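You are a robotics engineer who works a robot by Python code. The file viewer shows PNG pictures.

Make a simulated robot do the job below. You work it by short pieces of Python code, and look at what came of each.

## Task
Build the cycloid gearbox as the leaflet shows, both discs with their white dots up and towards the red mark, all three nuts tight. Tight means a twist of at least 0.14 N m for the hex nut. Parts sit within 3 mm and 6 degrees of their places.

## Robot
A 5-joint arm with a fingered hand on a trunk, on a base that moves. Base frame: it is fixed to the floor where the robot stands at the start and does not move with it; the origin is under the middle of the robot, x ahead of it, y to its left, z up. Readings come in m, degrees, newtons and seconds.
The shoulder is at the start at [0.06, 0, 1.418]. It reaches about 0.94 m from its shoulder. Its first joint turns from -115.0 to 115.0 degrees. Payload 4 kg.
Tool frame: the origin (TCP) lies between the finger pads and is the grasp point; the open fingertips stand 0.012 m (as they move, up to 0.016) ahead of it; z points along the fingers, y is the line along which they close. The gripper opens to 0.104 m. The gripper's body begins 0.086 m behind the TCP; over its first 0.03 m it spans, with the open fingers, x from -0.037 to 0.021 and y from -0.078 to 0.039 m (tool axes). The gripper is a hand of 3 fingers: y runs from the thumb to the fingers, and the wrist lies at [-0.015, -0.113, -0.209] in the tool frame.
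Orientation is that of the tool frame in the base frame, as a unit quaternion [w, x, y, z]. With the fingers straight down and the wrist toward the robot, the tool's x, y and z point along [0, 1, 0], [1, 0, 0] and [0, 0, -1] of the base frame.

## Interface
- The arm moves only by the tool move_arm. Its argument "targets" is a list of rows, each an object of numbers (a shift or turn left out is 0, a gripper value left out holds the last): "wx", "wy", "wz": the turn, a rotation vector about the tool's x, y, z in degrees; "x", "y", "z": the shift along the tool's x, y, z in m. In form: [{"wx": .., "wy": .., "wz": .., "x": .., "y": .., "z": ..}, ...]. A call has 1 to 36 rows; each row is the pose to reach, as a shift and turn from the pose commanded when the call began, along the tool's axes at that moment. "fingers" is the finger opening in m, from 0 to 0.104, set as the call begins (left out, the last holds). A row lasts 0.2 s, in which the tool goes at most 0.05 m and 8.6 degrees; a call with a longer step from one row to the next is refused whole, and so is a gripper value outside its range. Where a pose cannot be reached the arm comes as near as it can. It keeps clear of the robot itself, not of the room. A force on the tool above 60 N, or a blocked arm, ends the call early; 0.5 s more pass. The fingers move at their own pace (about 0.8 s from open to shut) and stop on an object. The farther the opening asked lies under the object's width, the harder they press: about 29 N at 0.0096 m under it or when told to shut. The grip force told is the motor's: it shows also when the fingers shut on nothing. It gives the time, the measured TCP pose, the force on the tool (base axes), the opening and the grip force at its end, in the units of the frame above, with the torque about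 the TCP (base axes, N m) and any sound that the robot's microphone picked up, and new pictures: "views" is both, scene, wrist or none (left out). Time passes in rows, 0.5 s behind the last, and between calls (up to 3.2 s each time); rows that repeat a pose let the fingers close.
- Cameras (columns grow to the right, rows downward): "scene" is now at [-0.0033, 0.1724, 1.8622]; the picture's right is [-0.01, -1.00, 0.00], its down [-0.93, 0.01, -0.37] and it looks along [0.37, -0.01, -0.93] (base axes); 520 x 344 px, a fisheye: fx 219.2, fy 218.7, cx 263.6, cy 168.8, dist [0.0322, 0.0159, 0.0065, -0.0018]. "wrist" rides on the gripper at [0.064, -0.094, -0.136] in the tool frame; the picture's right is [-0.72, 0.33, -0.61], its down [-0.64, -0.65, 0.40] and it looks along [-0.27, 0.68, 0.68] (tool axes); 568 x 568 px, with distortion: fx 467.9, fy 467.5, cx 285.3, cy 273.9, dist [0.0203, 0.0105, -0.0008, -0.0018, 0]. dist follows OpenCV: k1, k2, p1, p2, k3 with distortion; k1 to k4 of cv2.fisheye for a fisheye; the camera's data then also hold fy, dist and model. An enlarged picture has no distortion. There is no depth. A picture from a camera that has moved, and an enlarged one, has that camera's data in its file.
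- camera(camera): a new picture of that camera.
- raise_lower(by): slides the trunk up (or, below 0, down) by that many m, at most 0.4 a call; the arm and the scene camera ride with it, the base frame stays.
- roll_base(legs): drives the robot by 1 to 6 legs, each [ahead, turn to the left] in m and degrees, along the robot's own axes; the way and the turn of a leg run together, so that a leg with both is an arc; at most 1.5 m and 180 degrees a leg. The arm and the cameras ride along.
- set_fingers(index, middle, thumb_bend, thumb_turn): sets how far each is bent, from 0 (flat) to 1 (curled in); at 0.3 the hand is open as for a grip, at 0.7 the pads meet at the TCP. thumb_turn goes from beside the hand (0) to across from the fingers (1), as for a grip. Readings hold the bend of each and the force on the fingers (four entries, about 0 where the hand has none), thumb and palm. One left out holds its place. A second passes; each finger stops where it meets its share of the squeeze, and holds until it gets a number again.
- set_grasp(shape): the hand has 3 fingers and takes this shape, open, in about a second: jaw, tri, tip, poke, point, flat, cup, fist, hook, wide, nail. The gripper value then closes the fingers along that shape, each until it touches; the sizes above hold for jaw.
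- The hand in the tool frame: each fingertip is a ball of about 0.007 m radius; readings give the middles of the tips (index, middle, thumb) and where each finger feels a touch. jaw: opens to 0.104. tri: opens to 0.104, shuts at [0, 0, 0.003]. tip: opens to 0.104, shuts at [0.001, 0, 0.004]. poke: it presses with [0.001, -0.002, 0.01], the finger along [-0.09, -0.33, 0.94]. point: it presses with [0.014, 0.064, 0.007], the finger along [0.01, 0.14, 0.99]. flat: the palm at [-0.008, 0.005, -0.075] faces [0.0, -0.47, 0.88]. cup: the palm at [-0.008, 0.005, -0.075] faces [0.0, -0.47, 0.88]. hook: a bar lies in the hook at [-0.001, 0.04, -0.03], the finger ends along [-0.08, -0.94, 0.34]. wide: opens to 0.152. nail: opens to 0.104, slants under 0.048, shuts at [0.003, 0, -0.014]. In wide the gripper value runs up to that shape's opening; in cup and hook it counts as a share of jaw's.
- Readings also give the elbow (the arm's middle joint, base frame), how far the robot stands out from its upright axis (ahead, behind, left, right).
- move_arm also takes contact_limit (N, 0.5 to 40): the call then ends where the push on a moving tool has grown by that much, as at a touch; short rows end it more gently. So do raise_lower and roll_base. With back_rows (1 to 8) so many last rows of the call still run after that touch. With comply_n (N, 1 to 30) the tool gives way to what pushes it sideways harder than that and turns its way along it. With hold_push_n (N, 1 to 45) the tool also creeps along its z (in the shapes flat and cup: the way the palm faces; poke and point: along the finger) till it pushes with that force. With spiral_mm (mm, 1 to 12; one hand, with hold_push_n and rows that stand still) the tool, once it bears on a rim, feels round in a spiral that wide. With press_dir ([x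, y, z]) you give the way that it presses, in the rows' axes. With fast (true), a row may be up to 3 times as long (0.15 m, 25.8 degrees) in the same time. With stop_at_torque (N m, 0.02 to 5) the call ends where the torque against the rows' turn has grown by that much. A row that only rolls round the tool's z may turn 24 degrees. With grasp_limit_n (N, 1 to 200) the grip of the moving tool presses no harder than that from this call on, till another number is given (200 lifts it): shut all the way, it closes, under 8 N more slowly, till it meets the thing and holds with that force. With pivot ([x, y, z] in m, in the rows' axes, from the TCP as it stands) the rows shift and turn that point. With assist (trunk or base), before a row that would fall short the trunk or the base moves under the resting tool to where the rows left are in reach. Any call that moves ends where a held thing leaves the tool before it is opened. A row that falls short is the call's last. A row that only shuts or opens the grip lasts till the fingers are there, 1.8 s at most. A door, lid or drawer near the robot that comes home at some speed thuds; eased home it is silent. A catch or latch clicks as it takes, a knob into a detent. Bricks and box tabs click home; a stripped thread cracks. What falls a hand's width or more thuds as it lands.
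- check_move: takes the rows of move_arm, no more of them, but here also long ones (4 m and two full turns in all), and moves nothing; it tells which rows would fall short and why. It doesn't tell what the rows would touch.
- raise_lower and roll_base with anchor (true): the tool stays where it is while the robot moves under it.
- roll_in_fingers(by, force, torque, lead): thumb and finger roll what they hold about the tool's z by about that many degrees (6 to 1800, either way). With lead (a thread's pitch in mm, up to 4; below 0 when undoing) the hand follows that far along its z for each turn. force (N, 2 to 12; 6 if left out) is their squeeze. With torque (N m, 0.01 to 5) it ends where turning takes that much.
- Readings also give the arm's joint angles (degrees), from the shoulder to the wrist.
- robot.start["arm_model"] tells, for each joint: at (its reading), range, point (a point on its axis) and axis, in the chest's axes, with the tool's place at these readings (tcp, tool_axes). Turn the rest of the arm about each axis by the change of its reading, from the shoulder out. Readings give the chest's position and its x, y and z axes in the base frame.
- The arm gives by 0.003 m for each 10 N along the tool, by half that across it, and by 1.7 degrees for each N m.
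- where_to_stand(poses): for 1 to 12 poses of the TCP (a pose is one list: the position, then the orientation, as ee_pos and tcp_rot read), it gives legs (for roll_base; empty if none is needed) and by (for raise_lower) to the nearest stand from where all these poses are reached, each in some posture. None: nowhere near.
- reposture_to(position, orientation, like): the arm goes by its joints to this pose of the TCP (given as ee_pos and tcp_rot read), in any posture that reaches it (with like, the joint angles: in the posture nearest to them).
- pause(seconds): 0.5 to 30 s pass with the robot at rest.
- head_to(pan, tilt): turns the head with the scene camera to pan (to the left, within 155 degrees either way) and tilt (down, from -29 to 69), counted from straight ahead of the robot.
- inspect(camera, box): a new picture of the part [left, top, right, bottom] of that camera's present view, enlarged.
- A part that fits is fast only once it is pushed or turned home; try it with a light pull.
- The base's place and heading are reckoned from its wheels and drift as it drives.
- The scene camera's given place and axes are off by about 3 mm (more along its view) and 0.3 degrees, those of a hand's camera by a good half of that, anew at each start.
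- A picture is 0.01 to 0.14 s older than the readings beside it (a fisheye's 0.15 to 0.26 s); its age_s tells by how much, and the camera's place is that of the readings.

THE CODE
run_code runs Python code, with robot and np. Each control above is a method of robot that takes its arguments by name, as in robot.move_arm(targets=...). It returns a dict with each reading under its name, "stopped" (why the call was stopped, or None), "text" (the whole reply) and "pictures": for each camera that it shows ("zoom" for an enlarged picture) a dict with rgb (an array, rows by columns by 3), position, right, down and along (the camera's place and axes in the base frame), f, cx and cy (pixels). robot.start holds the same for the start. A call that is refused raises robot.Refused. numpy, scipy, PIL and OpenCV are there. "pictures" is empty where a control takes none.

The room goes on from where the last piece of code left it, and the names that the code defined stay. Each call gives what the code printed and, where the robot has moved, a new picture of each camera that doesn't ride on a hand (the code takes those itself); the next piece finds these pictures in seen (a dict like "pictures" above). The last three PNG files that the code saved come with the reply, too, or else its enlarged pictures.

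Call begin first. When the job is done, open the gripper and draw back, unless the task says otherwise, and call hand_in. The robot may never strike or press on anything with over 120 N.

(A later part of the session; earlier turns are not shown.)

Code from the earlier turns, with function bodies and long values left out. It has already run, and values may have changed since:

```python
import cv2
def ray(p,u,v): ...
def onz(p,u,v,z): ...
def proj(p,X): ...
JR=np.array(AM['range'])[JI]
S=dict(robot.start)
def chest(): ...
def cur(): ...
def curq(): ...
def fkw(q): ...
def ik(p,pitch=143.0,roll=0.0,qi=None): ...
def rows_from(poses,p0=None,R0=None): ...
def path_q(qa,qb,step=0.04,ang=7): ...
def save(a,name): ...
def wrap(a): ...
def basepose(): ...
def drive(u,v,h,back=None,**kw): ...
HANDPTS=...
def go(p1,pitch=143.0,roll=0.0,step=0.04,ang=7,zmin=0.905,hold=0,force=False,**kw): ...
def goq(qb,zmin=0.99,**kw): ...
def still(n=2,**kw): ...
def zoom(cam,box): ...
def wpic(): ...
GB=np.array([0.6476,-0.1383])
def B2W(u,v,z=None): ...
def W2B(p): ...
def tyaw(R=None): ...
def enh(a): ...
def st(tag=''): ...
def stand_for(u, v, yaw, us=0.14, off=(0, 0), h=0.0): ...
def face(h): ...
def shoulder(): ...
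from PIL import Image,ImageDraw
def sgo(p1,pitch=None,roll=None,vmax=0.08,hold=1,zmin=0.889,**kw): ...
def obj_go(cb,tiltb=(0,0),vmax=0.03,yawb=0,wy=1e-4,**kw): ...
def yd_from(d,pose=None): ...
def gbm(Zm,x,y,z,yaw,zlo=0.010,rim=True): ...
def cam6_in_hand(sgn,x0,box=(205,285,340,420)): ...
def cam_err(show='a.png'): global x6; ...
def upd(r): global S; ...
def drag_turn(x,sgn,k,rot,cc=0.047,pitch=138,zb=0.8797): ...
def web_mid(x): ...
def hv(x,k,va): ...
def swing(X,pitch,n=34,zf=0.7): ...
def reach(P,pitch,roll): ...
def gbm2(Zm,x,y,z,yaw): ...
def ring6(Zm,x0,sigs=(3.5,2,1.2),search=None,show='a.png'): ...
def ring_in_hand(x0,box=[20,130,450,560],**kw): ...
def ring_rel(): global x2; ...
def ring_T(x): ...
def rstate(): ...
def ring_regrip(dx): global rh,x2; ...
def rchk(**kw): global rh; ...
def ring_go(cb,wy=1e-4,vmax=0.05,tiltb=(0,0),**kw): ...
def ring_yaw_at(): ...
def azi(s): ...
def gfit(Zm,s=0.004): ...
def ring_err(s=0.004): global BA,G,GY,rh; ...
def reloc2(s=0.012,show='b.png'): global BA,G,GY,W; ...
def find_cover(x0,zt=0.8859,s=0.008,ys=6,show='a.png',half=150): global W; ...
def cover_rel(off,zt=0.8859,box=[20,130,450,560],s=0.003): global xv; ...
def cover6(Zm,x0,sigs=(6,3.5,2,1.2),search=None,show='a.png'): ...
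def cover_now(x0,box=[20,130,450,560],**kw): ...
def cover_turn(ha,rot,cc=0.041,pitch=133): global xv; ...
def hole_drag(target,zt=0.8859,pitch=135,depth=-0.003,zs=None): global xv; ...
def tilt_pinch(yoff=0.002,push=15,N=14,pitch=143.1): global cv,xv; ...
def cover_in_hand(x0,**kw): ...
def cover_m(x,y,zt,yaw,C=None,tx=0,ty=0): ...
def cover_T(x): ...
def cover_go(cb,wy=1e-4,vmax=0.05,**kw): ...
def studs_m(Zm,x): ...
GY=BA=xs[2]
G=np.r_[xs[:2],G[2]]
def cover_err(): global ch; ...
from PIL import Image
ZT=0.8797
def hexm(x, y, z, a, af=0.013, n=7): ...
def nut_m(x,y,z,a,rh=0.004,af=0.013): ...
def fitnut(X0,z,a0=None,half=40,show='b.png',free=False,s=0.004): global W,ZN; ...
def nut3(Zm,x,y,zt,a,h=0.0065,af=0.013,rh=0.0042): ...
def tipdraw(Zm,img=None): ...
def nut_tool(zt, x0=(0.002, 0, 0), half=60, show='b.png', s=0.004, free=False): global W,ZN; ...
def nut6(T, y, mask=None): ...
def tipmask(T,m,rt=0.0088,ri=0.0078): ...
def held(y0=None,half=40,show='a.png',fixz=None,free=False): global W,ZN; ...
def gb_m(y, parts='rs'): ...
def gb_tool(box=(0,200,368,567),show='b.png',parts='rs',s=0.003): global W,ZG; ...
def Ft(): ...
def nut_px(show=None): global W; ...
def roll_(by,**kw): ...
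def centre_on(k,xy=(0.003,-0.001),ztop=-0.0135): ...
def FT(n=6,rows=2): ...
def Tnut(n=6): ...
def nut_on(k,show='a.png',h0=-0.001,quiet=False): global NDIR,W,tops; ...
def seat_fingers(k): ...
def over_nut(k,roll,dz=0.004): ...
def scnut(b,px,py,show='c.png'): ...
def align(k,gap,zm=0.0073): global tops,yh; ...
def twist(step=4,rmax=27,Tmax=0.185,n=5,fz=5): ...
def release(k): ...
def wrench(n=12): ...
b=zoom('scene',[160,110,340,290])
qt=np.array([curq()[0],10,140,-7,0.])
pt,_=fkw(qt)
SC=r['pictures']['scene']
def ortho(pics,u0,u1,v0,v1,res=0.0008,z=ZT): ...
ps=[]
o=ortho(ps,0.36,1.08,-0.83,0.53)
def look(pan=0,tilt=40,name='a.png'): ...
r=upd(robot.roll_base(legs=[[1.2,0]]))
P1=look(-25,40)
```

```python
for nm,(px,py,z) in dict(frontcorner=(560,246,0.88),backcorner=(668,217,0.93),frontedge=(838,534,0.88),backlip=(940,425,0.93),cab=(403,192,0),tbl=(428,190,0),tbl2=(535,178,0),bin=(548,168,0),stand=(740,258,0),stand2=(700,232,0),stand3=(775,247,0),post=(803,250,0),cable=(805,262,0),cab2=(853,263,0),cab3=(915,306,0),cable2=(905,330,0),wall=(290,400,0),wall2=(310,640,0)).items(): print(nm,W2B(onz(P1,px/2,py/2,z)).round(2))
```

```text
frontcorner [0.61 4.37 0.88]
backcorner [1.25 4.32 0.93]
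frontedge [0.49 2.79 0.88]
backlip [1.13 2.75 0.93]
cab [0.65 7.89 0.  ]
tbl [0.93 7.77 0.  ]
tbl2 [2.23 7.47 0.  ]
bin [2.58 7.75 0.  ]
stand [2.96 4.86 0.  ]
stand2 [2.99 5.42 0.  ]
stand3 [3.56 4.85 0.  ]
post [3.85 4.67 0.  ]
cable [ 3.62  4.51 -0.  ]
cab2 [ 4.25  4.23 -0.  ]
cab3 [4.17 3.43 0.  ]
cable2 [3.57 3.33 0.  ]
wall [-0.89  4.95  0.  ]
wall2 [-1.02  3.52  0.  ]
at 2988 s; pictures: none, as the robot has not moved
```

```python
def reanchor(u,v,h):
    global G,GY,BA
    x,y,hw=S['robot x, y, heading'];GY=BA=float(wrap(hw-h))
    c,s=np.cos(np.radians(GY)),np.sin(np.radians(GY));a,b=GB[0]-u,GB[1]-v
    G=np.array([x+c*a-s*b,y+s*a+c*b,G[2]]);print('anchored',basepose())
G_old=(G.copy(),GY,BA);print(GY,BA)
reanchor(-0.345,2.83,90.8)
r=upd(robot.roll_base(legs=[[1.2,0],[1.15,0]]));print(basepose(),r['stopped'])
face(0);P1=look(-35,45)
```

```text
20.27965539015945 20.27965539015945
anchored [-0.345  2.83  90.8  ]
[-0.4116  5.2064 92.    ] None
at 3005 s; pictures: scene, a.png
```

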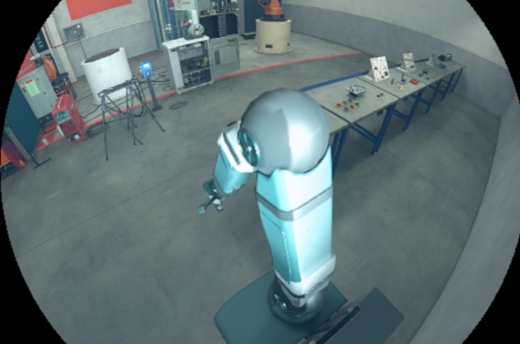

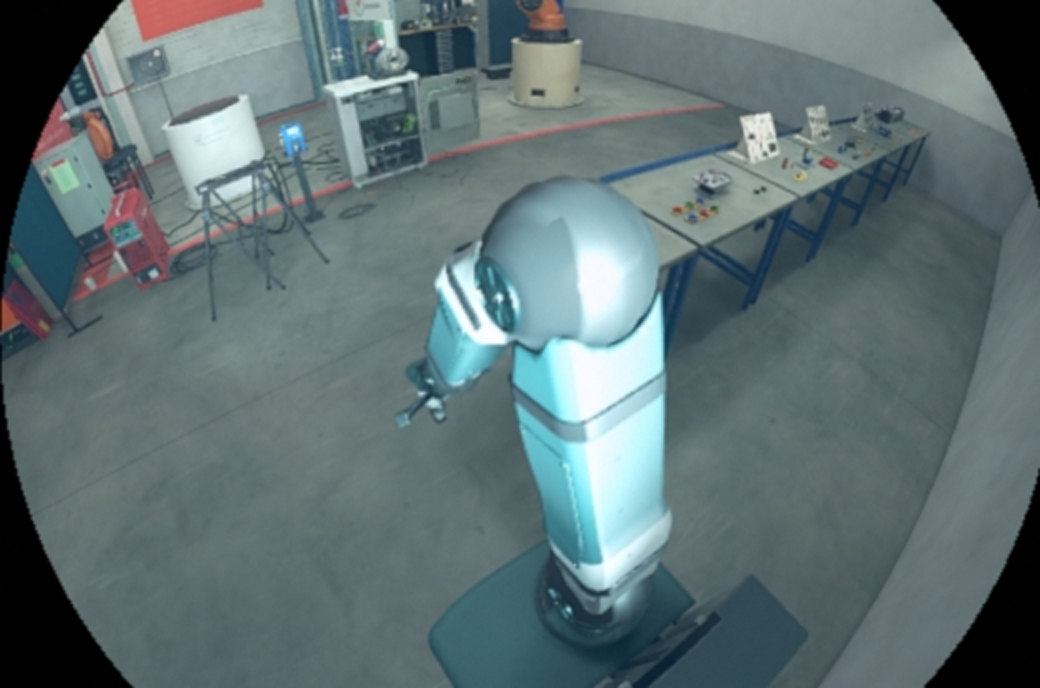

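```python
for nm,(px,py,z) in dict(frontcorner=(700,247,0.88),gap2=(800,199,0.88),far=(928,131,0.88),stand=(213,320,0),stand2=(328,262,0),stand3=(270,290,0)).items(): print(nm,W2B(onz(P1,px/2,py/2,z)).round(2))
r=upd(robot.roll_base(legs=[[1.2,0]]));print(basepose(),r['stopped'])
P1=look(-80,50)
```

```text
frontcorner [0.36 3.85 0.88]
gap2 [0.32 2.82 0.88]
far [ 0.25 -2.32  0.88]
stand [2.6  5.95 0.  ]
stand2 [2.68 4.96 0.  ]
stand3 [2.64 5.46 0.  ]
[ 0.7855  5.1522 -2.3   ] None
at 3012 s; pictures: scene, a.png
```

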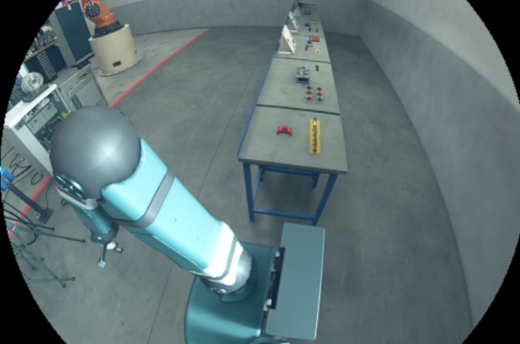

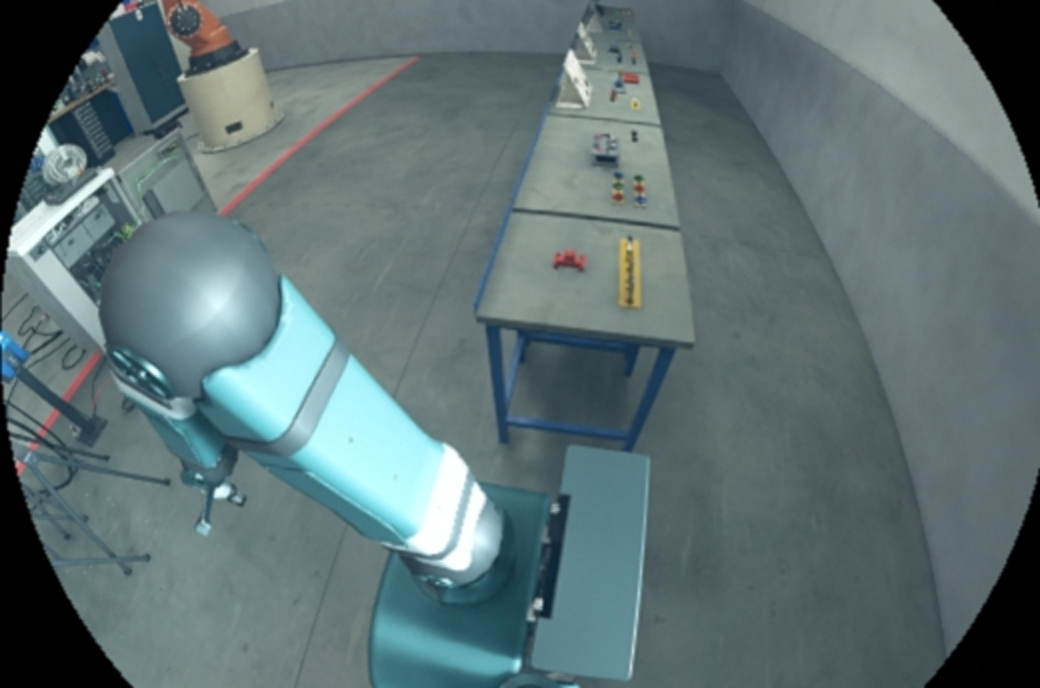

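```python
for nm,(px,py,z) in dict(fc=(694,345,0.88),bc=(476,317,0.88),f2=(680,231,0.88),b2=(513,209,0.88),f3=(661,126,0.88),f5=(632,10,0.88),stand=(168,482,0),stand3=(148,557,0)).items(): print(nm,W2B(onz(P1,px/2,py/2,z)).round(2))
drive(1.72,5.1,-90,back=False)
r=upd(robot.roll_base(legs=[[1.5,0]]));print(basepose(),r['stopped'])
P1=look(-40,40)
```

```text
fc [0.36 4.43 0.88]
bc [1.01 4.41 0.88]
f2 [0.34 3.86 0.88]
b2 [0.99 3.82 0.88]
f3 [0.3  2.8  0.88]
f5 [ 0.13 -2.19  0.88]
stand [2.66 4.95 0.  ]
stand3 [ 2.57  5.35 -0.  ]
legs [[0.0, -0.894], [0.936, 0.0], [0.0, -86.806]]
base [  1.72     5.0899 -92.6   ] None
[  1.6938   3.6215 -91.2   ] None
at 3030 s; pictures: scene, a.png
```

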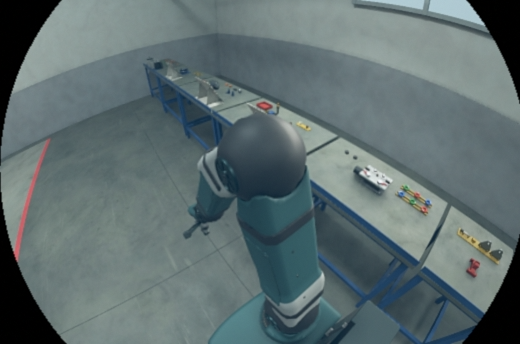

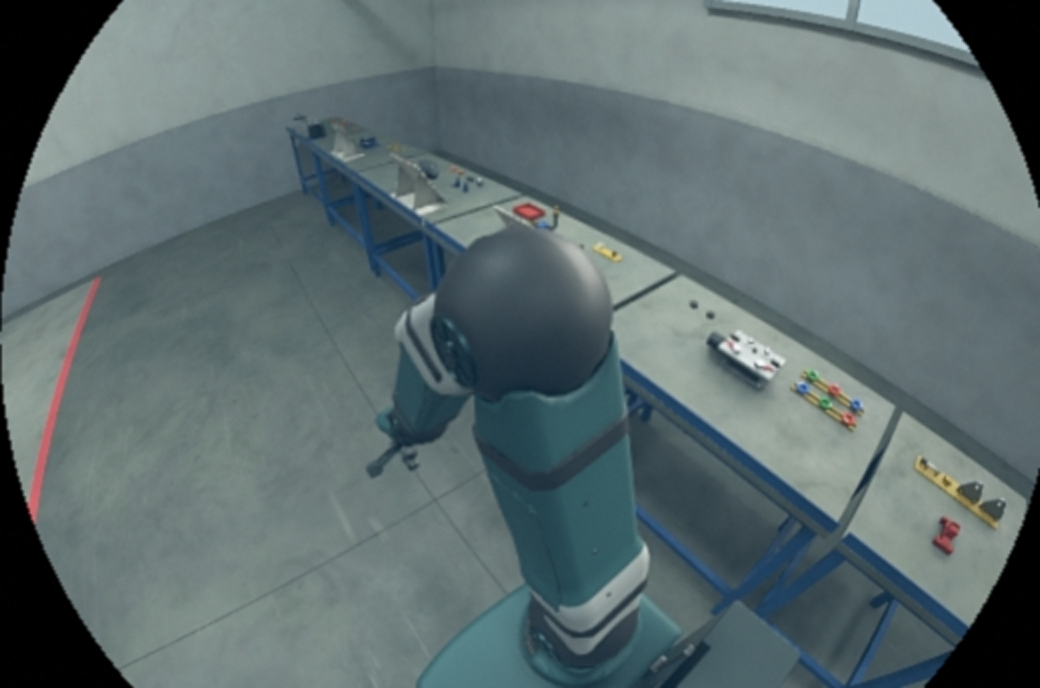

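```python
for nm,(px,py,z) in dict(b1=(840,523,0.93),b2=(425,222,0.93),b3=(288,128,0.93)).items(): print(nm,W2B(onz(P1,px/2,py/2,z)).round(2))
r=upd(robot.roll_base(legs=[[1.5,0]]));print(basepose(),r['stopped'])
drive(1.62,0.7,-90,back=False)
r=upd(robot.roll_base(legs=[[0.65,0]]));print(basepose(),r['stopped'])
upd(robot.roll_base(legs=[[0,90],[0,90]]));print(basepose())
P1=look(90,55)
```

```text
b1 [0.99 3.85 0.93]
b2 [0.9  1.79 0.93]
b3 [ 0.71 -1.96  0.93]
[  1.6587   2.1234 -92.6   ] None
legs [[0.0, 1.044], [1.424, 0.0], [0.0, 1.556]]
base [  1.6313   0.7124 -89.2   ] None
[  1.6356   0.0697 -89.8   ] None
[ 1.6373  0.0702 95.2   ]
at 3060 s; pictures: scene, a.png
```

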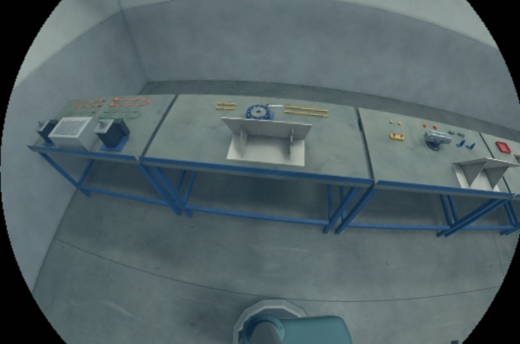

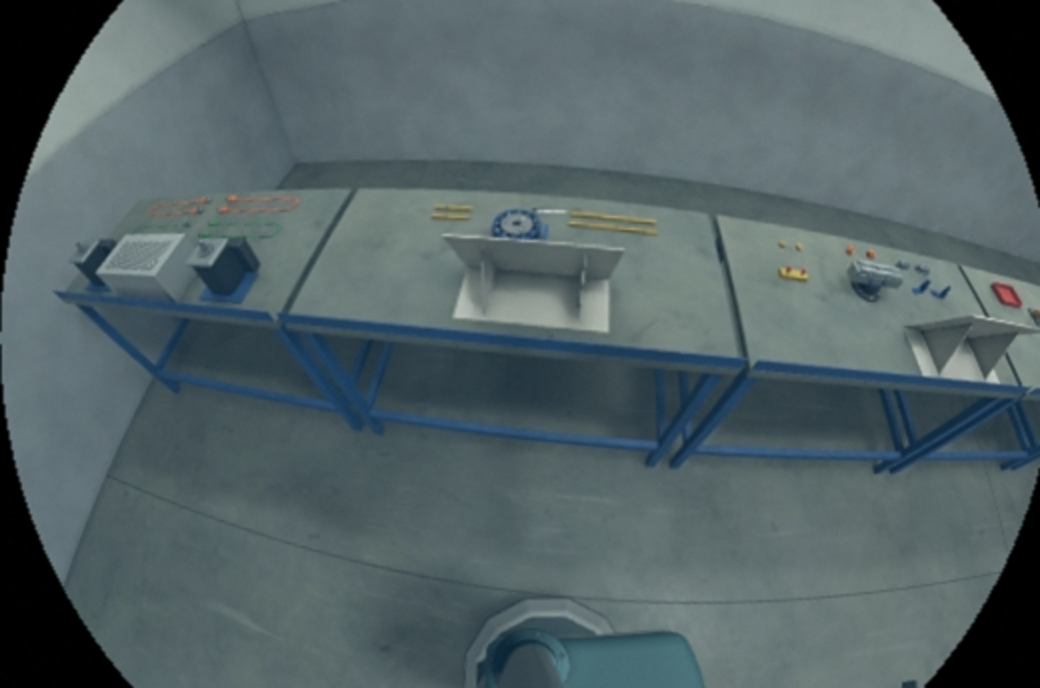

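```python
def anchor_pts(pic,pts,sc=2):
    global G,GY,BA
    A=np.array([onz(pic,px/sc,py/sc,z)[:2] for (px,py),(u,v,z) in pts]);B=np.array([[u,v] for _,(u,v,z) in pts])
    a,b=A-A.mean(0),B-B.mean(0);th=np.arctan2((b[:,0]*a[:,1]-b[:,1]*a[:,0]).sum(),(a*b).sum())
    R=np.array([[np.cos(th),-np.sin(th)],[np.sin(th),np.cos(th)]]);g=A.mean(0)+R@(np.array(GB[:2])-B.mean(0))
    G=np.r_[g,G[2]];GY=BA=float(np.degrees(th));print('res mm',np.round((np.array([W2B(p) for p in A])-B)*1000).tolist(),'base',basepose())
anchor_pts(P1,[((712,213),(0.393,0.503,0.88)),((357,189),(0.39,-0.80,0.88)),((742,359),(1.04,0.503,0.93)),((282,314),(1.04,-0.80,0.93)),((517,223),(0.6476,-0.1383,0.959))])
for nm,(px,py,z) in dict(leg=(650,465,0),leg2=(380,433,0),bar=(520,437,0.15),ft1=(454,317,0.883),ft2=(609,332,0.883),top1=(443,236,1.125),top2=(625,249,1.125)).items(): print(nm,W2B(onz(P1,px/2,py/2,z)).round(3))
```

```text
res mm [[-10.0, 21.0], [-0.0, -8.0], [8.0, -19.0], [3.0, 20.0], [-0.0, -13.0]] base [ 1.9018  0.086  97.0114]
leg [1.014 0.465 0.   ]
leg2 [ 1.006 -0.759  0.   ]
bar [ 0.995 -0.11   0.15 ]
ft1 [ 0.966 -0.284  0.883]
ft2 [0.968 0.136 0.883]
top1 [ 0.908 -0.293  1.125]
top2 [0.903 0.139 1.125]
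at 3060 s; pictures: none, as the robot has not moved
```

```python
drive(1.44,0.0,90,back=False)
P2=look(90,68)
x_,y_=proj(P2,B2W(0.98,-0.03,0.9))[0]
b=zoom('scene',[x_-65,y_-65,x_+65,y_+65]);save(cv2.resize(b['rgb'],None,fx=2,fy=2,interpolation=cv2.INTER_CUBIC),'b.png')
```

```text
legs [[0.0, 93.543], [0.47, 0.0], [0.0, -100.554]]
base [ 1.4478 -0.0229 91.5114] None
at 3072 s; pictures: scene, a.png, b.png
```

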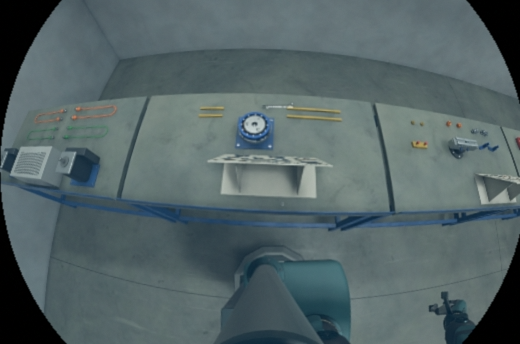

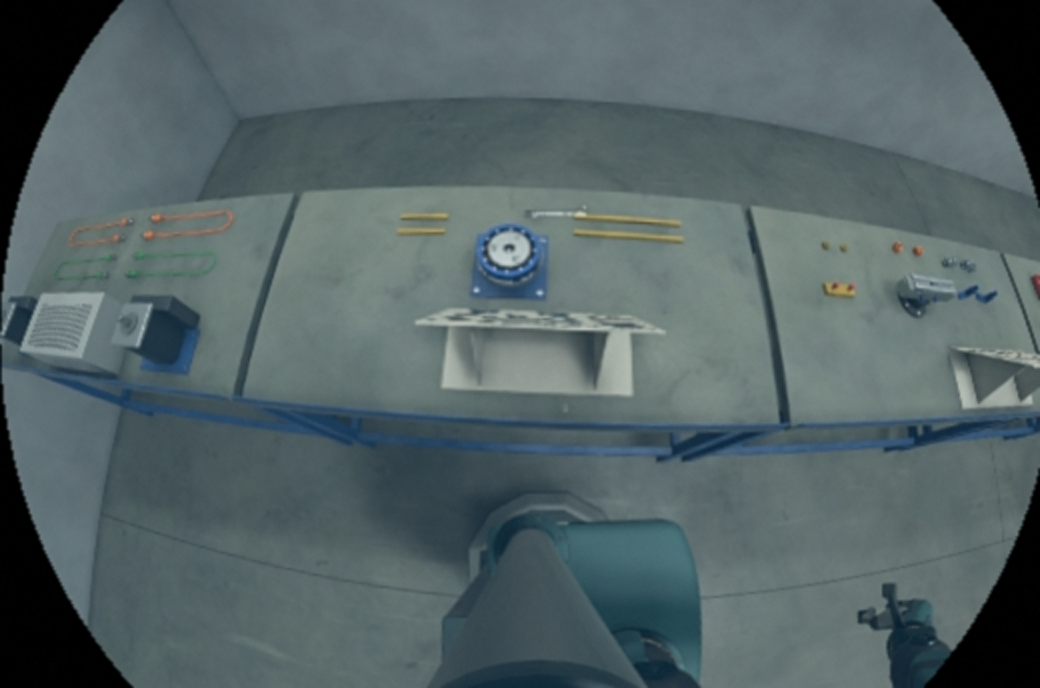

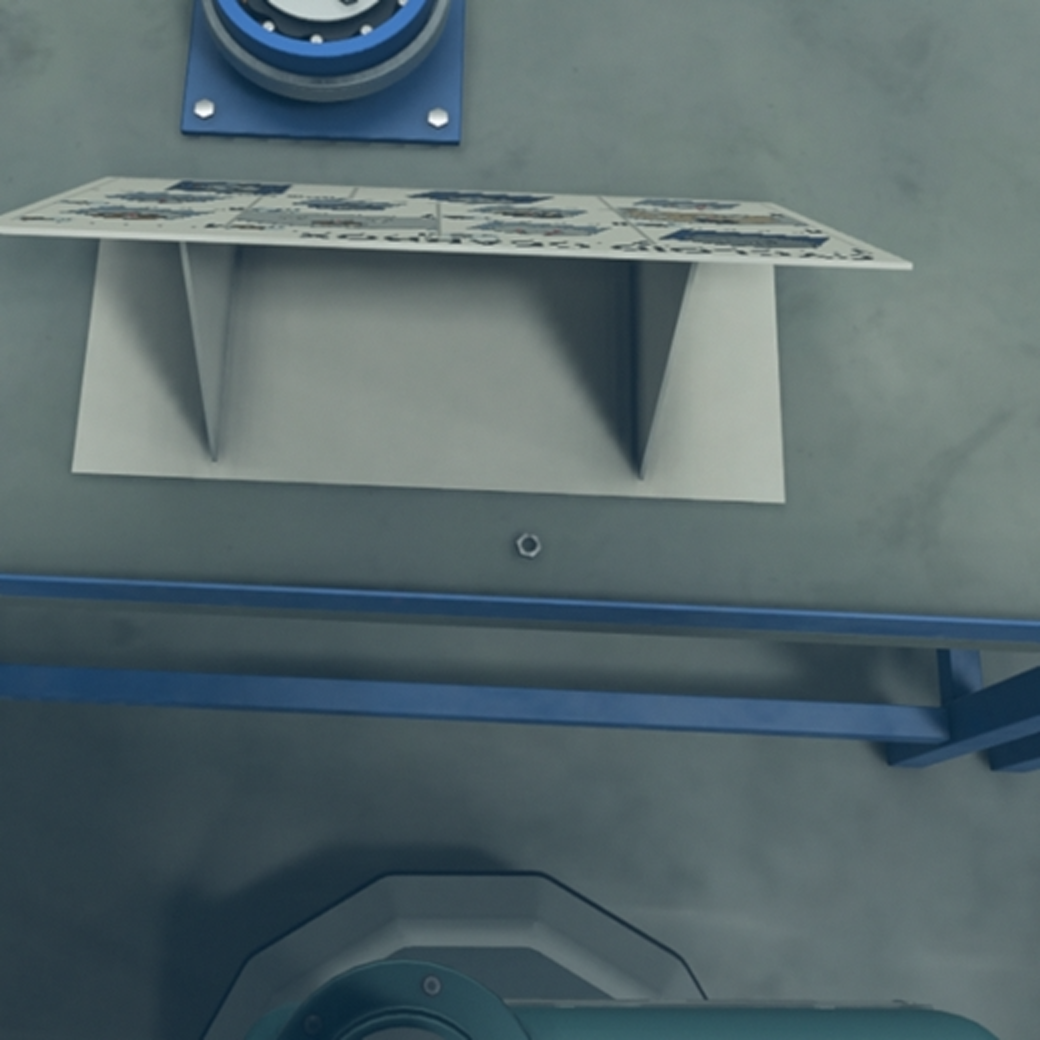

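```python
def ray_b(p,px,py):
    o,d=ray(p,px,py);return W2B(o),np.r_[W2B(o+d)[:2]-W2B(o)[:2],d[2]]
r1={k:ray_b(P1,px/2,py/2) for k,(px,py) in dict(t1=(443,236),t2=(625,249)).items()}
anchor_pts(P2,[((745,205),(0.393,0.503,0.88)),((302,192),(0.39,-0.80,0.88)),((508,248),(0.6476,-0.1383,0.959))]*1)
for nm,(px,py,z) in dict(nut=(528,545,0.886),ft1=(72,471,0.883),ft2=(785,502,0.883),lipin1=(0,575,0.93),lipin2=(1039,620,0.93),lipout1=(0,580,0.93),lipbase=(1039,642,0.88),top2=(912,265,1.125),top2b=(912,265,1.10),gus=(641,480,0.883),gus1=(215,461,0.883),bot1=(108,178,0.883),bot2=(772,204,0.883),bolt=(437,117,0.895),bolt2=(204,108,0.895)).items(): print(nm,W2B(onz(b,px/2,py/2,z)).round(3))
print(W2B(P2['position']))
xy=proj(P2,onz(b,264,272,0.886))[0];bz=zoom('scene',[xy[0]-15,xy[1]-15,xy[0]+15,xy[1]+15]);save(bz['rgb'],'a.png')
xC=scnut(bz,*[int(k) for k in proj(bz,onz(b,264,272.5,0.886))[0]])
print(HANDPTS)
```

```text
res mm [[-3.0, 16.0], [2.0, -1.0], [1.0, -15.0]] base [ 1.4398 -0.0146 92.4191]
nut [ 1.    -0.013  0.886]
ft1 [ 0.966 -0.283  0.883]
ft2 [0.967 0.137 0.883]
lipin1 [ 1.039 -0.306  0.93 ]
lipin2 [1.039 0.261 0.93 ]
lipout1 [ 1.042 -0.305  0.93 ]
lipbase [1.041 0.279 0.88 ]
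top2 [0.917 0.143 1.125]
top2b [0.906 0.151 1.1  ]
gus [0.957 0.053 0.883]
gus1 [ 0.957 -0.199  0.883]
bot1 [ 0.774 -0.283  0.883]
bot2 [0.774 0.139 0.883]
bolt [ 0.727 -0.075  0.895]
bolt2 [ 0.728 -0.224  0.895]
[ 1.2109 -0.0842  1.8046]
bench [ 0.9993 -0.0129] flat -12.959229229961892 0.4482073328548818
[[ 0.006  0.066  0.011]
 [-0.011  0.066  0.011]
 [ 0.    -0.066  0.01 ]
 [ 0.     0.     0.011]
 [ 0.09  -0.11  -0.14 ]
 [ 0.09  -0.07  -0.11 ]
 [-0.04  -0.078 -0.086]
 [ 0.024  0.074 -0.05 ]]
at 3072 s; pictures: a.png, c.png
```

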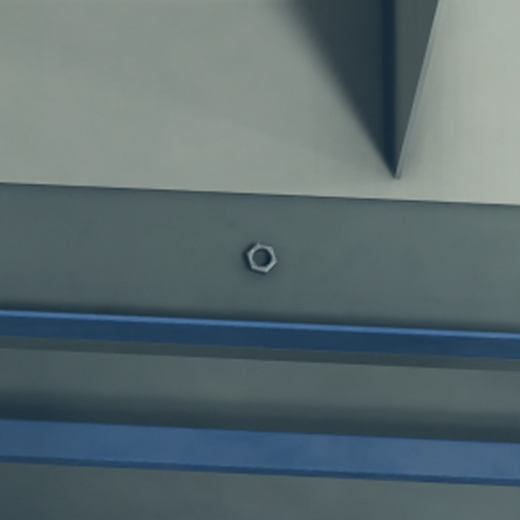

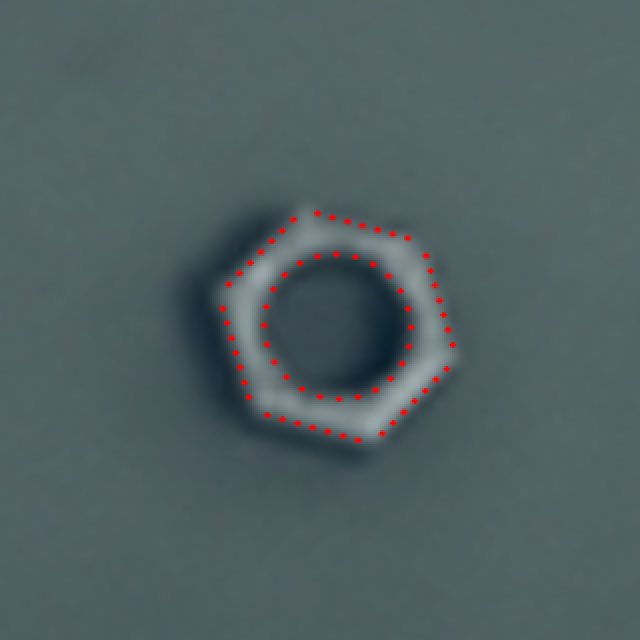

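```python
still(4,fingers=0.021)
goq([0,10,120,-20,-80]);p,R=cur()
P3=look(-10,50,name='c.png');c_=R.T@(np.array(P3['position'])-p);print('cam in tool',c_,c_/np.linalg.norm(c_))
def handzoom(P,name,half=42):
    p,R=cur();x_,y_=proj(P,p+R@[0,-0.02,-0.05])[0];b=zoom('scene',[x_-half,y_-half,x_+half,y_+half])
    im=Image.fromarray(enh(b['rgb'])).resize((1040,1040),Image.BICUBIC);dr=ImageDraw.Draw(im)
    def tp(X): u=proj(b,p+R@np.array(X))[0];return (float(u[0])*2,float(u[1])*2)
    for yy in np.arange(-0.10,0.0601,0.02):
        dr.line([tp((0,yy,z)) for z in np.arange(-0.12,0.0101,0.01)],fill=(255,0,0));dr.text(tp((0,yy,0.015)),'y%d'%round(yy*1000),fill=(255,255,0))
    for z in np.arange(-0.12,0.0101,0.02):
        dr.line([tp((0,yy,z)) for yy in np.arange(-0.10,0.0601,0.01)],fill=(0,255,0));dr.text(tp((0,0.065,z)),'z%d'%round(z*1000),fill=(0,255,255))
    for f in S['fingertips']:
        u=tp(f);dr.ellipse([u[0]-4,u[1]-4,u[0]+4,u[1]+4],fill=(255,0,255))
    im.save(name);return b
hb=handzoom(P3,'a.png')
```

```text
cam in tool [-0.1515 -0.2789 -0.7383] [-0.1885 -0.3471 -0.9187]
at 3078 s; pictures: scene, c.png, a.png
```

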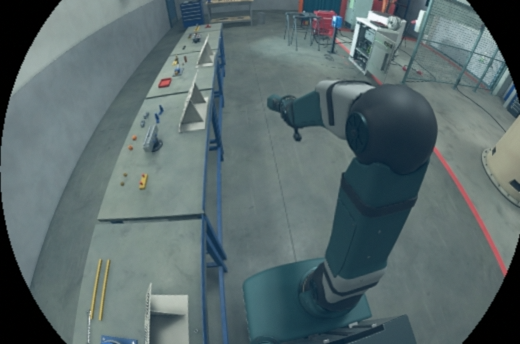

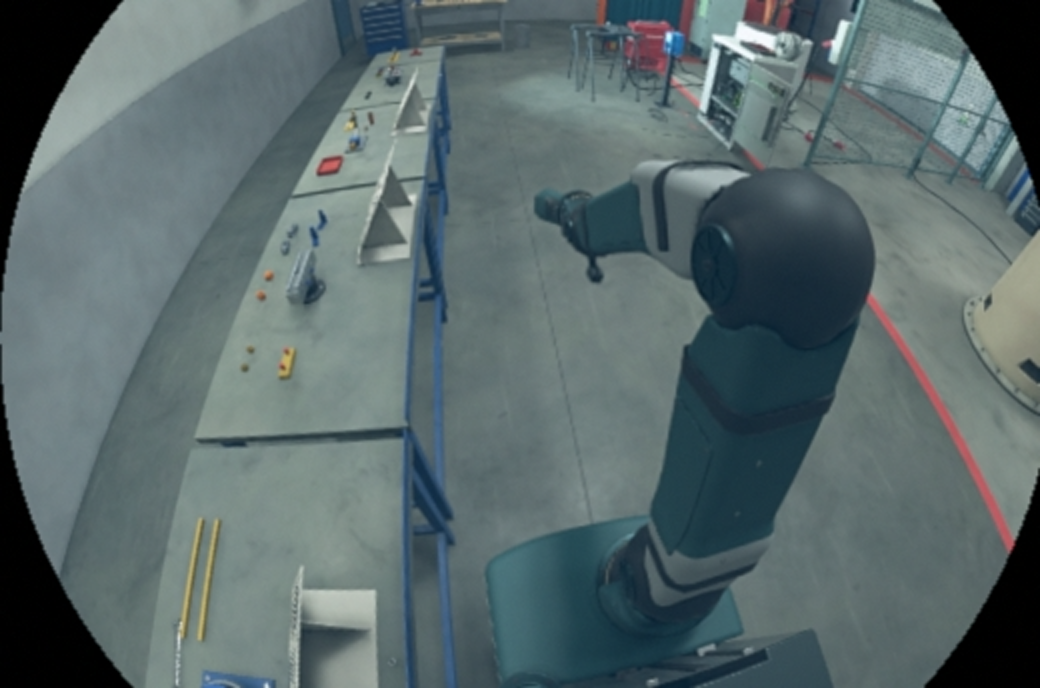

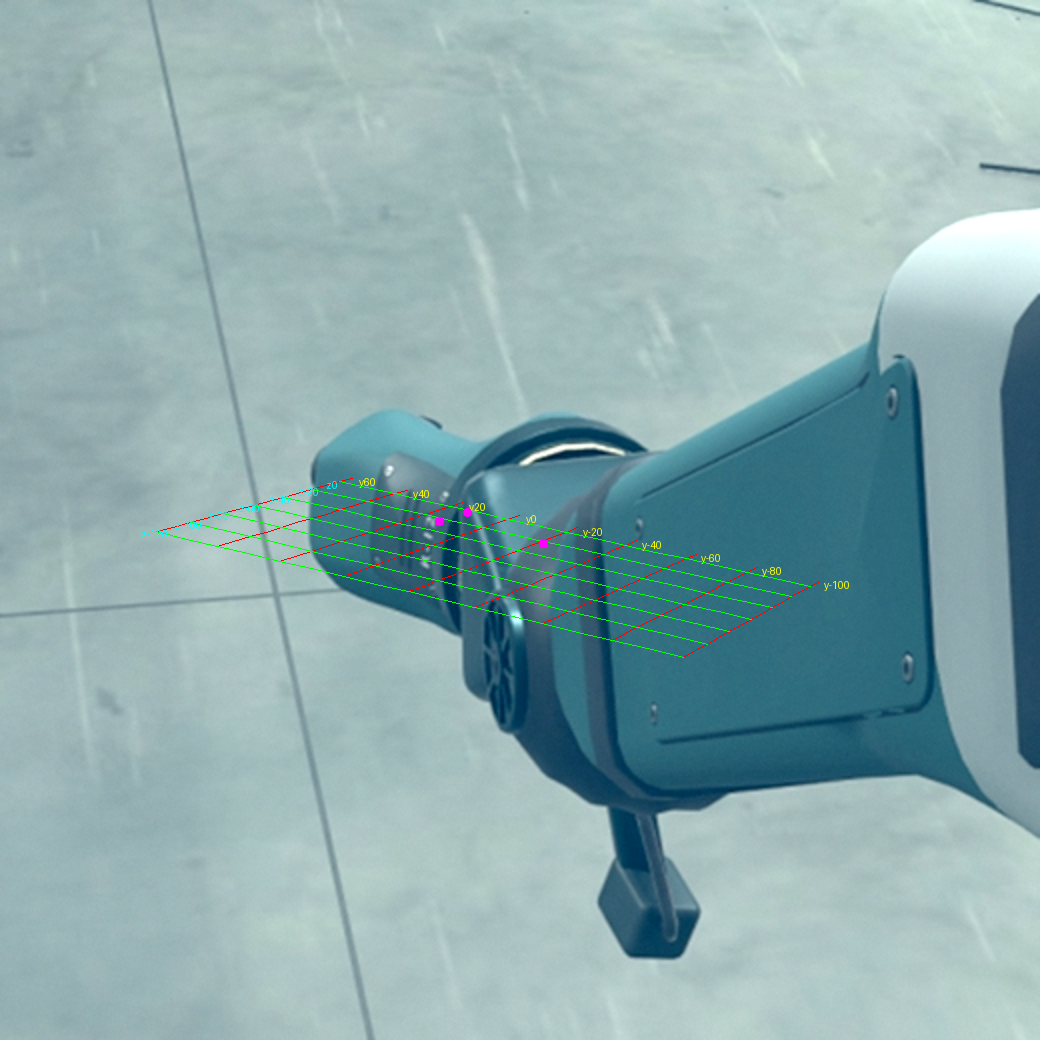

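```python
import itertools
cam=np.array(P3['position'])
def bestq(dirn):
    out=[]
    for j2,j3,j4,j5 in itertools.product((0,10,20,30),(60,75,90,105,120),range(-60,100,10),range(-160,161,10)):
        q=np.array([0,j2,j3,j4,j5],float);p,R=fkw(q);c_=R.T@(cam-p)-[0,-0.03,-0.04];L=np.linalg.norm(c_)
        c,C=chest();pl=C.T@(p-c)
        if pl[0]<0.42 or p[2]<1.1: continue
        out.append((np.degrees(np.arccos(c_@dirn/L))+20*L,q.tolist(),L,p[2]))
    return sorted(out)[:2]
o1=bestq(np.array([-1,0,0.]));o2=bestq(np.array([0,-1,0.]));o3=bestq(np.array([1,0,0.]));print(o1,o2,o3,sep='\n')
```

```text
[(np.float64(29.720009658400492), [0.0, 30.0, 90.0, 90.0, 100.0], np.float64(0.7202270614645048), np.float64(1.2764079015924077)), (np.float64(32.18171597510846), [0.0, 30.0, 90.0, 90.0, 110.0], np.float64(0.7259312368408926), np.float64(1.2737786536536837))]
[(np.float64(10.516678443756856), [0.0, 0.0, 75.0, 90.0, 20.0], np.float64(0.4904178361683119), np.float64(1.5931211927996922)), (np.float64(12.308562091580256), [0.0, 0.0, 60.0, 90.0, 20.0], np.float64(0.466279449992311), np.float64(1.6916885947486584))]
[(np.float64(30.17361514349588), [0.0, 30.0, 90.0, 90.0, -70.0], np.float64(0.689680999666736), np.float64(1.2999364128896504)), (np.float64(31.083972922549627), [0.0, 30.0, 90.0, 90.0, -80.0], np.float64(0.6956356962209898), np.float64(1.2973071649509267))]
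at 3078 s; pictures: none, as the robot has not moved
```

```python
qa=[0,0,75,90,20];qb=[0,0,75,90,110]
print(robot.check_move(targets=rows_from(path_q(curq(),np.array(qa,float))[:36]))['text'][:200])
goq(qa);print(curq())
def handzoom2(name,plane='yz',half=48,x0=0.0):
    p,R=cur();d_=W2B(p+R@[0,-0.02,-0.05])-W2B(cam);b_=basepose()
    P=look(float(wrap(np.degrees(np.arctan2(d_[1],d_[0]))-b_[2])),float(np.clip(np.degrees(np.arctan2(-d_[2],np.hypot(*d_[:2]))),-25,65)),name='c.png')
    print('cam in tool',R.T@(np.array(P['position'])-p))
    x_,y_=proj(P,p+R@[0,-0.02,-0.05])[0];b=zoom('scene',[x_-half,y_-half,x_+half,y_+half])
    im=Image.fromarray(enh(b['rgb'])).resize((1040,1040),Image.BICUBIC);dr=ImageDraw.Draw(im)
    def tp(a,z): u=proj(b,p+R@np.array((x0,a,z) if plane=='yz' else (a,x0,z)))[0];return (float(u[0])*2,float(u[1])*2)
    rg=np.arange(-0.10,0.0601,0.02) if plane=='yz' else np.arange(-0.06,0.0801,0.02)
    for yy in rg:
        dr.line([tp(yy,z) for z in np.arange(-0.12,0.0101,0.01)],fill=(255,0,0));dr.text(tp(yy,0.015),plane[0]+'%d'%round(yy*1000),fill=(255,0,0))
    for z in np.arange(-0.12,0.0101,0.02):
        dr.line([tp(yy,z) for yy in rg],fill=(0,255,0));dr.text(tp(rg[-1]+0.005,z),'z%d'%round(z*1000),fill=(0,0,255))
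    for f in S['fingertips']:
        u=proj(b,p+R@np.array(f))[0]*2;dr.ellipse([u[0]-4,u[1]-4,u[0]+4,u[1]+4],fill=(255,0,255))
    im.save(name);return b,p,R
HB1=handzoom2('a.png','xz',x0=-0.05)
goq(qb);print(curq())
HB2=handzoom2('b.png','yz')
```

```text
every row is in reach
fingertips at the last pose, as now bent (base frame): [[0.861, 0.683, 1.597], [0.875, 0.675, 1.636], [0.861, 0.651, 1.613]]
[-0.4 -0.2 75.5 89.9 20.5]
cam in tool [-0.0097 -0.5219 -0.0819]
[  0.7  -0.2  75.1  90.3 109.1]
cam in tool [-0.4179 -0.2134 -0.3183]
at 3088 s; pictures: scene, a.png, c.png, b.png
```

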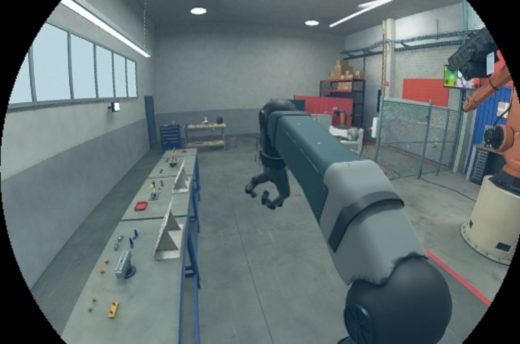

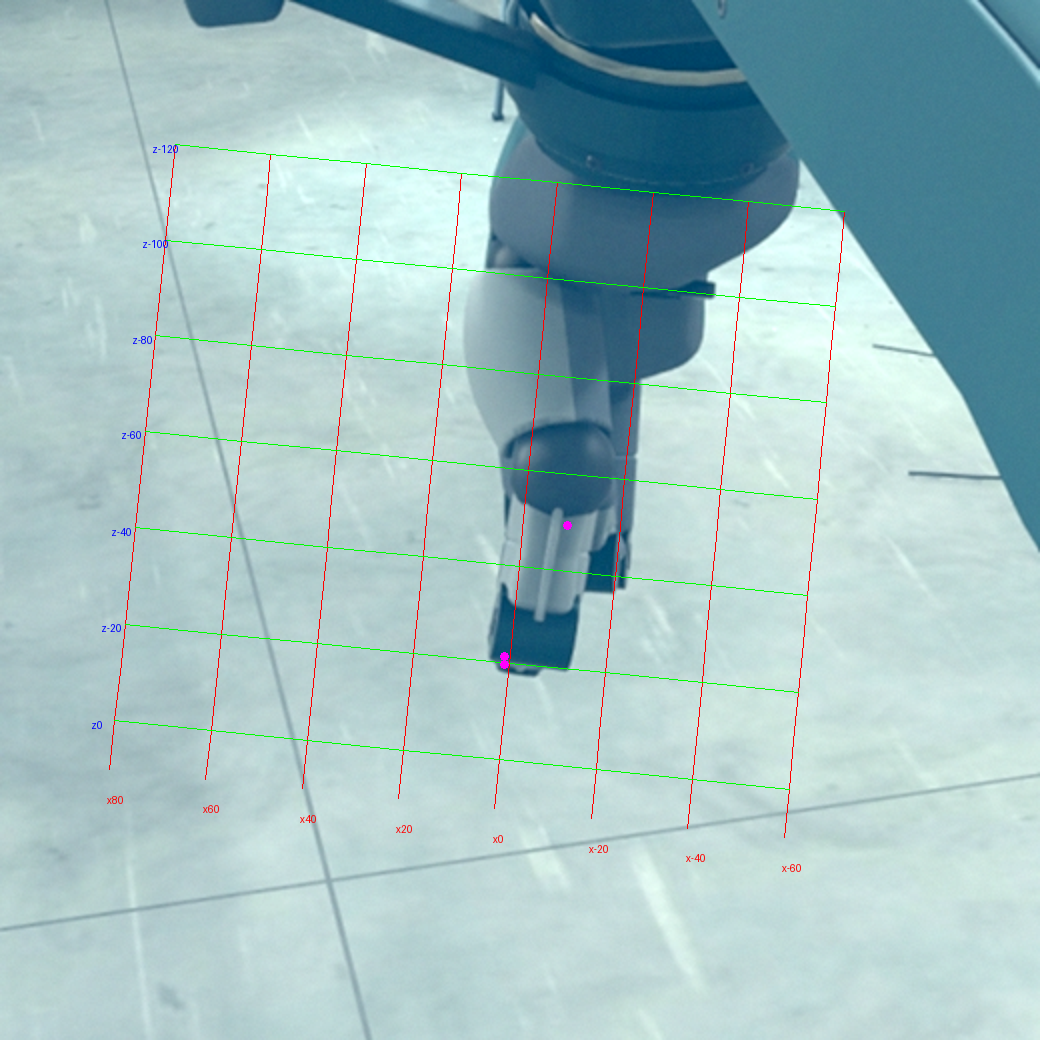

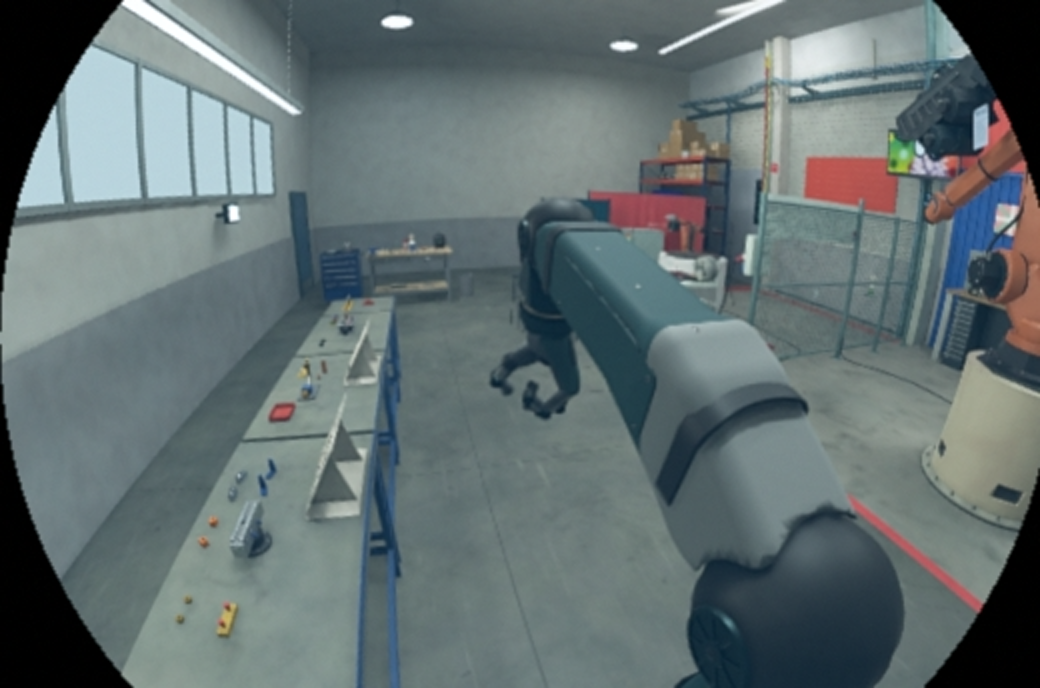

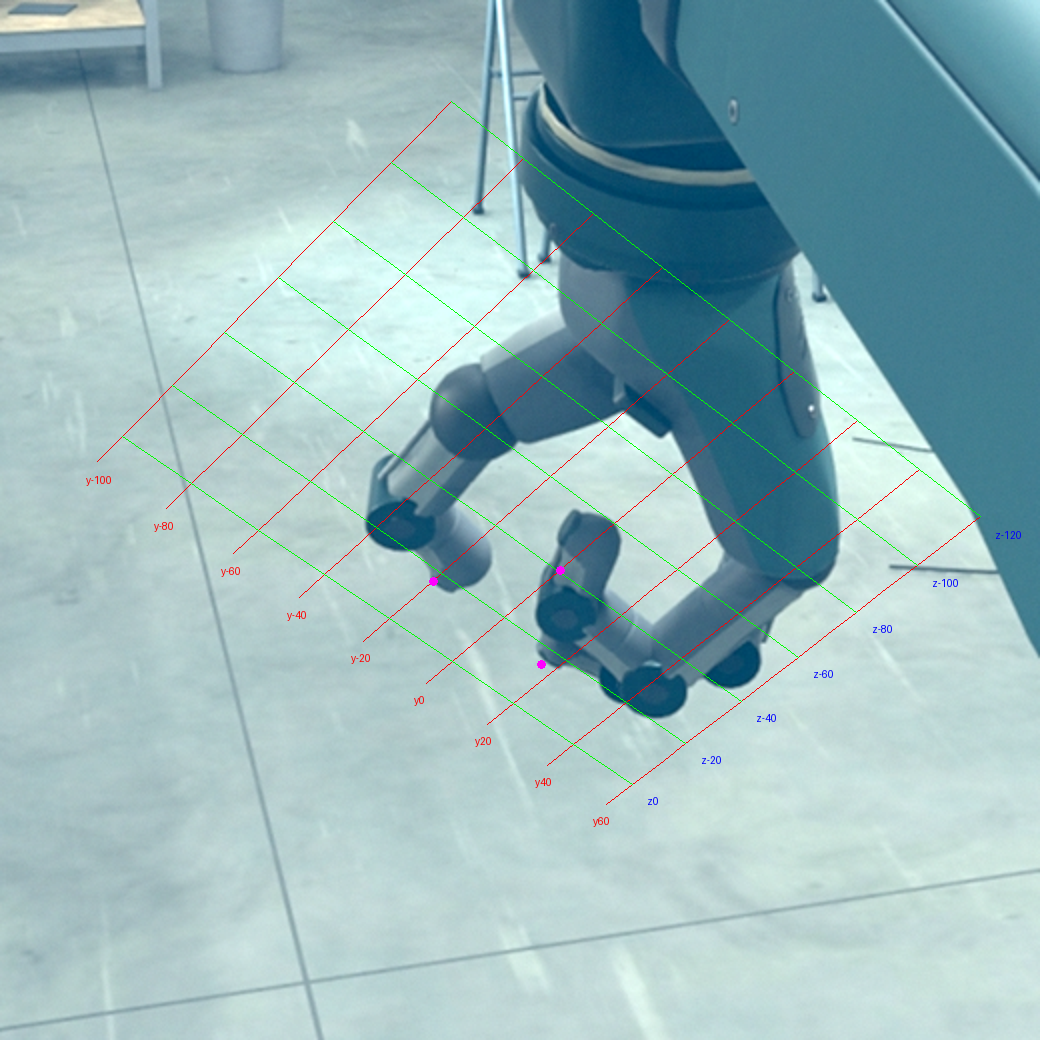

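```python
goq([0,0,75,90,0]);goq([0,10,140,-7,0]);print(curq())
NC=W2B(xC[:2]);c,r_=stand_for(NC[0],NC[1],110,us=1.275,h=180,off=(0.003,0));print(c,r_)
drive(1.56,c[1],180,back=True)
goq([75,10,140,-7,0]);print(curq(),S['stands out'])
P4=look(-30,62)
```

```text
[  0.2  10.  140.   -6.9  -0.1]
[ 1.335  -0.7177] 0.7566042438470179
legs [[0.0, 7.28], [-0.713, 0.0], [0.0, 80.301]]
base [  1.5625  -0.7085 179.9191] None
[ 75.   10.8 139.7  -7.5   0.2] [0.286, 0.286, 0.326, 0.461]
at 3107 s; pictures: scene, a.png
```

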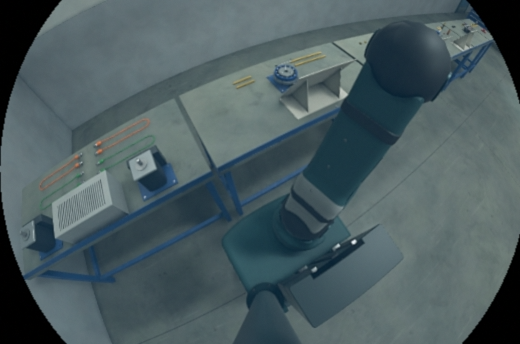

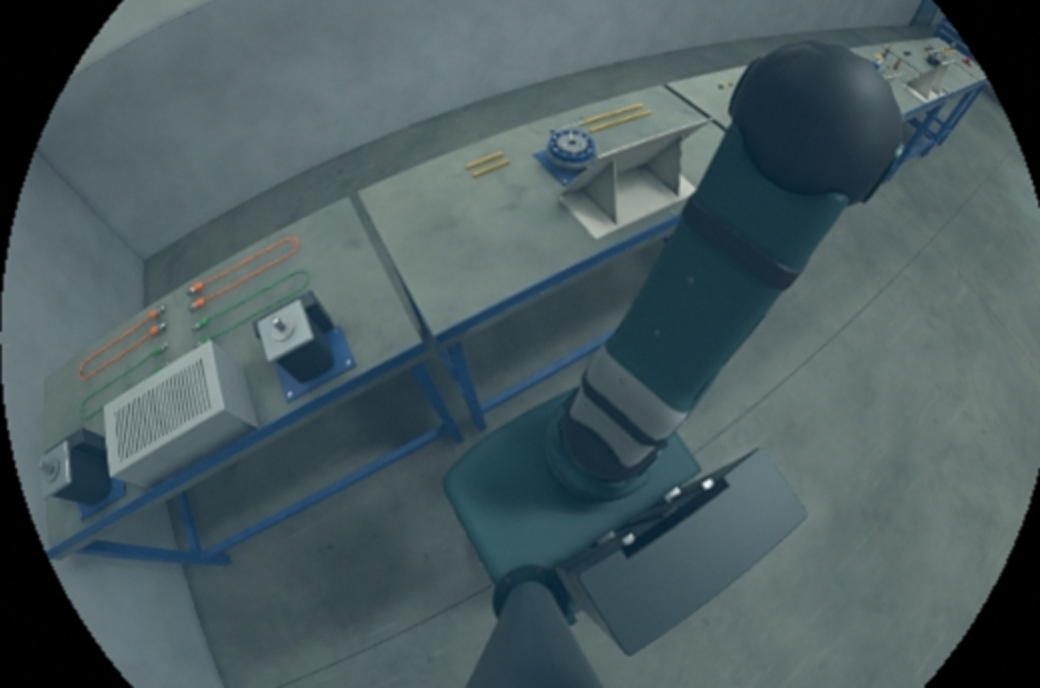

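```python
anchor_pts(P4,[((358,192),(0.392,-0.801,0.88)),((571,143),(0.6476,-0.1383,0.959)),((596,238),(0.9665,-0.283,0.883)),((559,197),(0.774,-0.283,0.883))])
for nm,(px,py,z) in dict(leg=(484,428,0),leg2=(460,441,0),lip=(436,335,0.93),lip2=(680,215,0.93),top2=(708,121,1.135),top1=(575,174,1.135)).items(): print(nm,W2B(onz(P4,px/2,py/2,z)).round(3))
b_=basepose();L=(b_[0]-1.345)/-np.cos(np.radians(b_[2]));print(L)
r=upd(robot.roll_base(legs=[[float(L),0]]));print(basepose(),shoulder(),r['stopped'])
q,ok=ik(B2W(NC[0],NC[1],0.874));print(q,ok,wrap(tyaw(fkw(q)[1])-GY))
```

```text
res mm [[0.0, 6.0], [2.0, -14.0], [-2.0, 3.0], [0.0, 5.0]] base [  1.5514  -0.7237 178.5882]
leg [ 1.011 -0.752  0.   ]
leg2 [ 1.009 -0.869  0.   ]
lip [ 1.038 -0.799  0.93 ]
lip2 [ 1.043 -0.04   0.93 ]
top2 [0.92  0.124 1.135]
top1 [ 0.939 -0.362  1.135]
0.20647811320977655
[  1.3442  -0.726  178.8882] [ 1.2864 -0.7209  1.3608] None
[ 67.9401 106.8677  12.3073  23.825    0.    ] False 110.88287863994469
at 3109 s; pictures: scene
```

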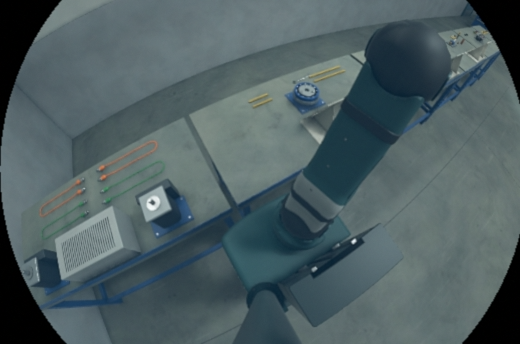

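```python
print(W2B(cur()[0]))
r=upd(robot.raise_lower(by=-0.13));print(shoulder(),W2B(cur()[0]))
for z in (0.874,0.95,1.0):
    q,ok=ik(B2W(NC[0],NC[1],z));print(q,ok,wrap(tyaw(fkw(q)[1])-GY))
print(reach(B2W(1.06,-0.04,1.0),143,0))
sgo(B2W(1.12,-0.08,1.02),143,0)
sgo(B2W(1.03,-0.02,1.0),143,0,vmax=0.05,contact_limit=5)
W=wpic();save(W['rgb'],'a.png');st()
```

```text
[ 1.1725 -0.3169  1.188 ]
[ 1.2852 -0.7202  1.232 ] [ 1.1713 -0.3148  1.0584]
[67.9334 78.7711 47.1638 17.065   0.    ] True 110.87716940260265
[67.9324 68.9648 53.5957 20.4395  0.    ] True 110.87810723413043
[67.9318 63.7174 55.2738 24.0088  0.    ] True 110.87872428574826
(True, 'every row is in reach\nfingertips at the last pose, as now bent (base frame): [[0.634, 0.126, 1.012], [0.656, 0.114, 1.046], [0.654, 0.096, 1.014]]')
 z 1.0003 mF None op 0.0209 gf 0.0 ff [0.0, 0.0, 0.0, 0.1, 0.0] touch None tips [[0.0028, 0.018, -0.0125], [0.0017, -0.0189, -0.0155]]
at 3122 s; pictures: scene, a.png
```

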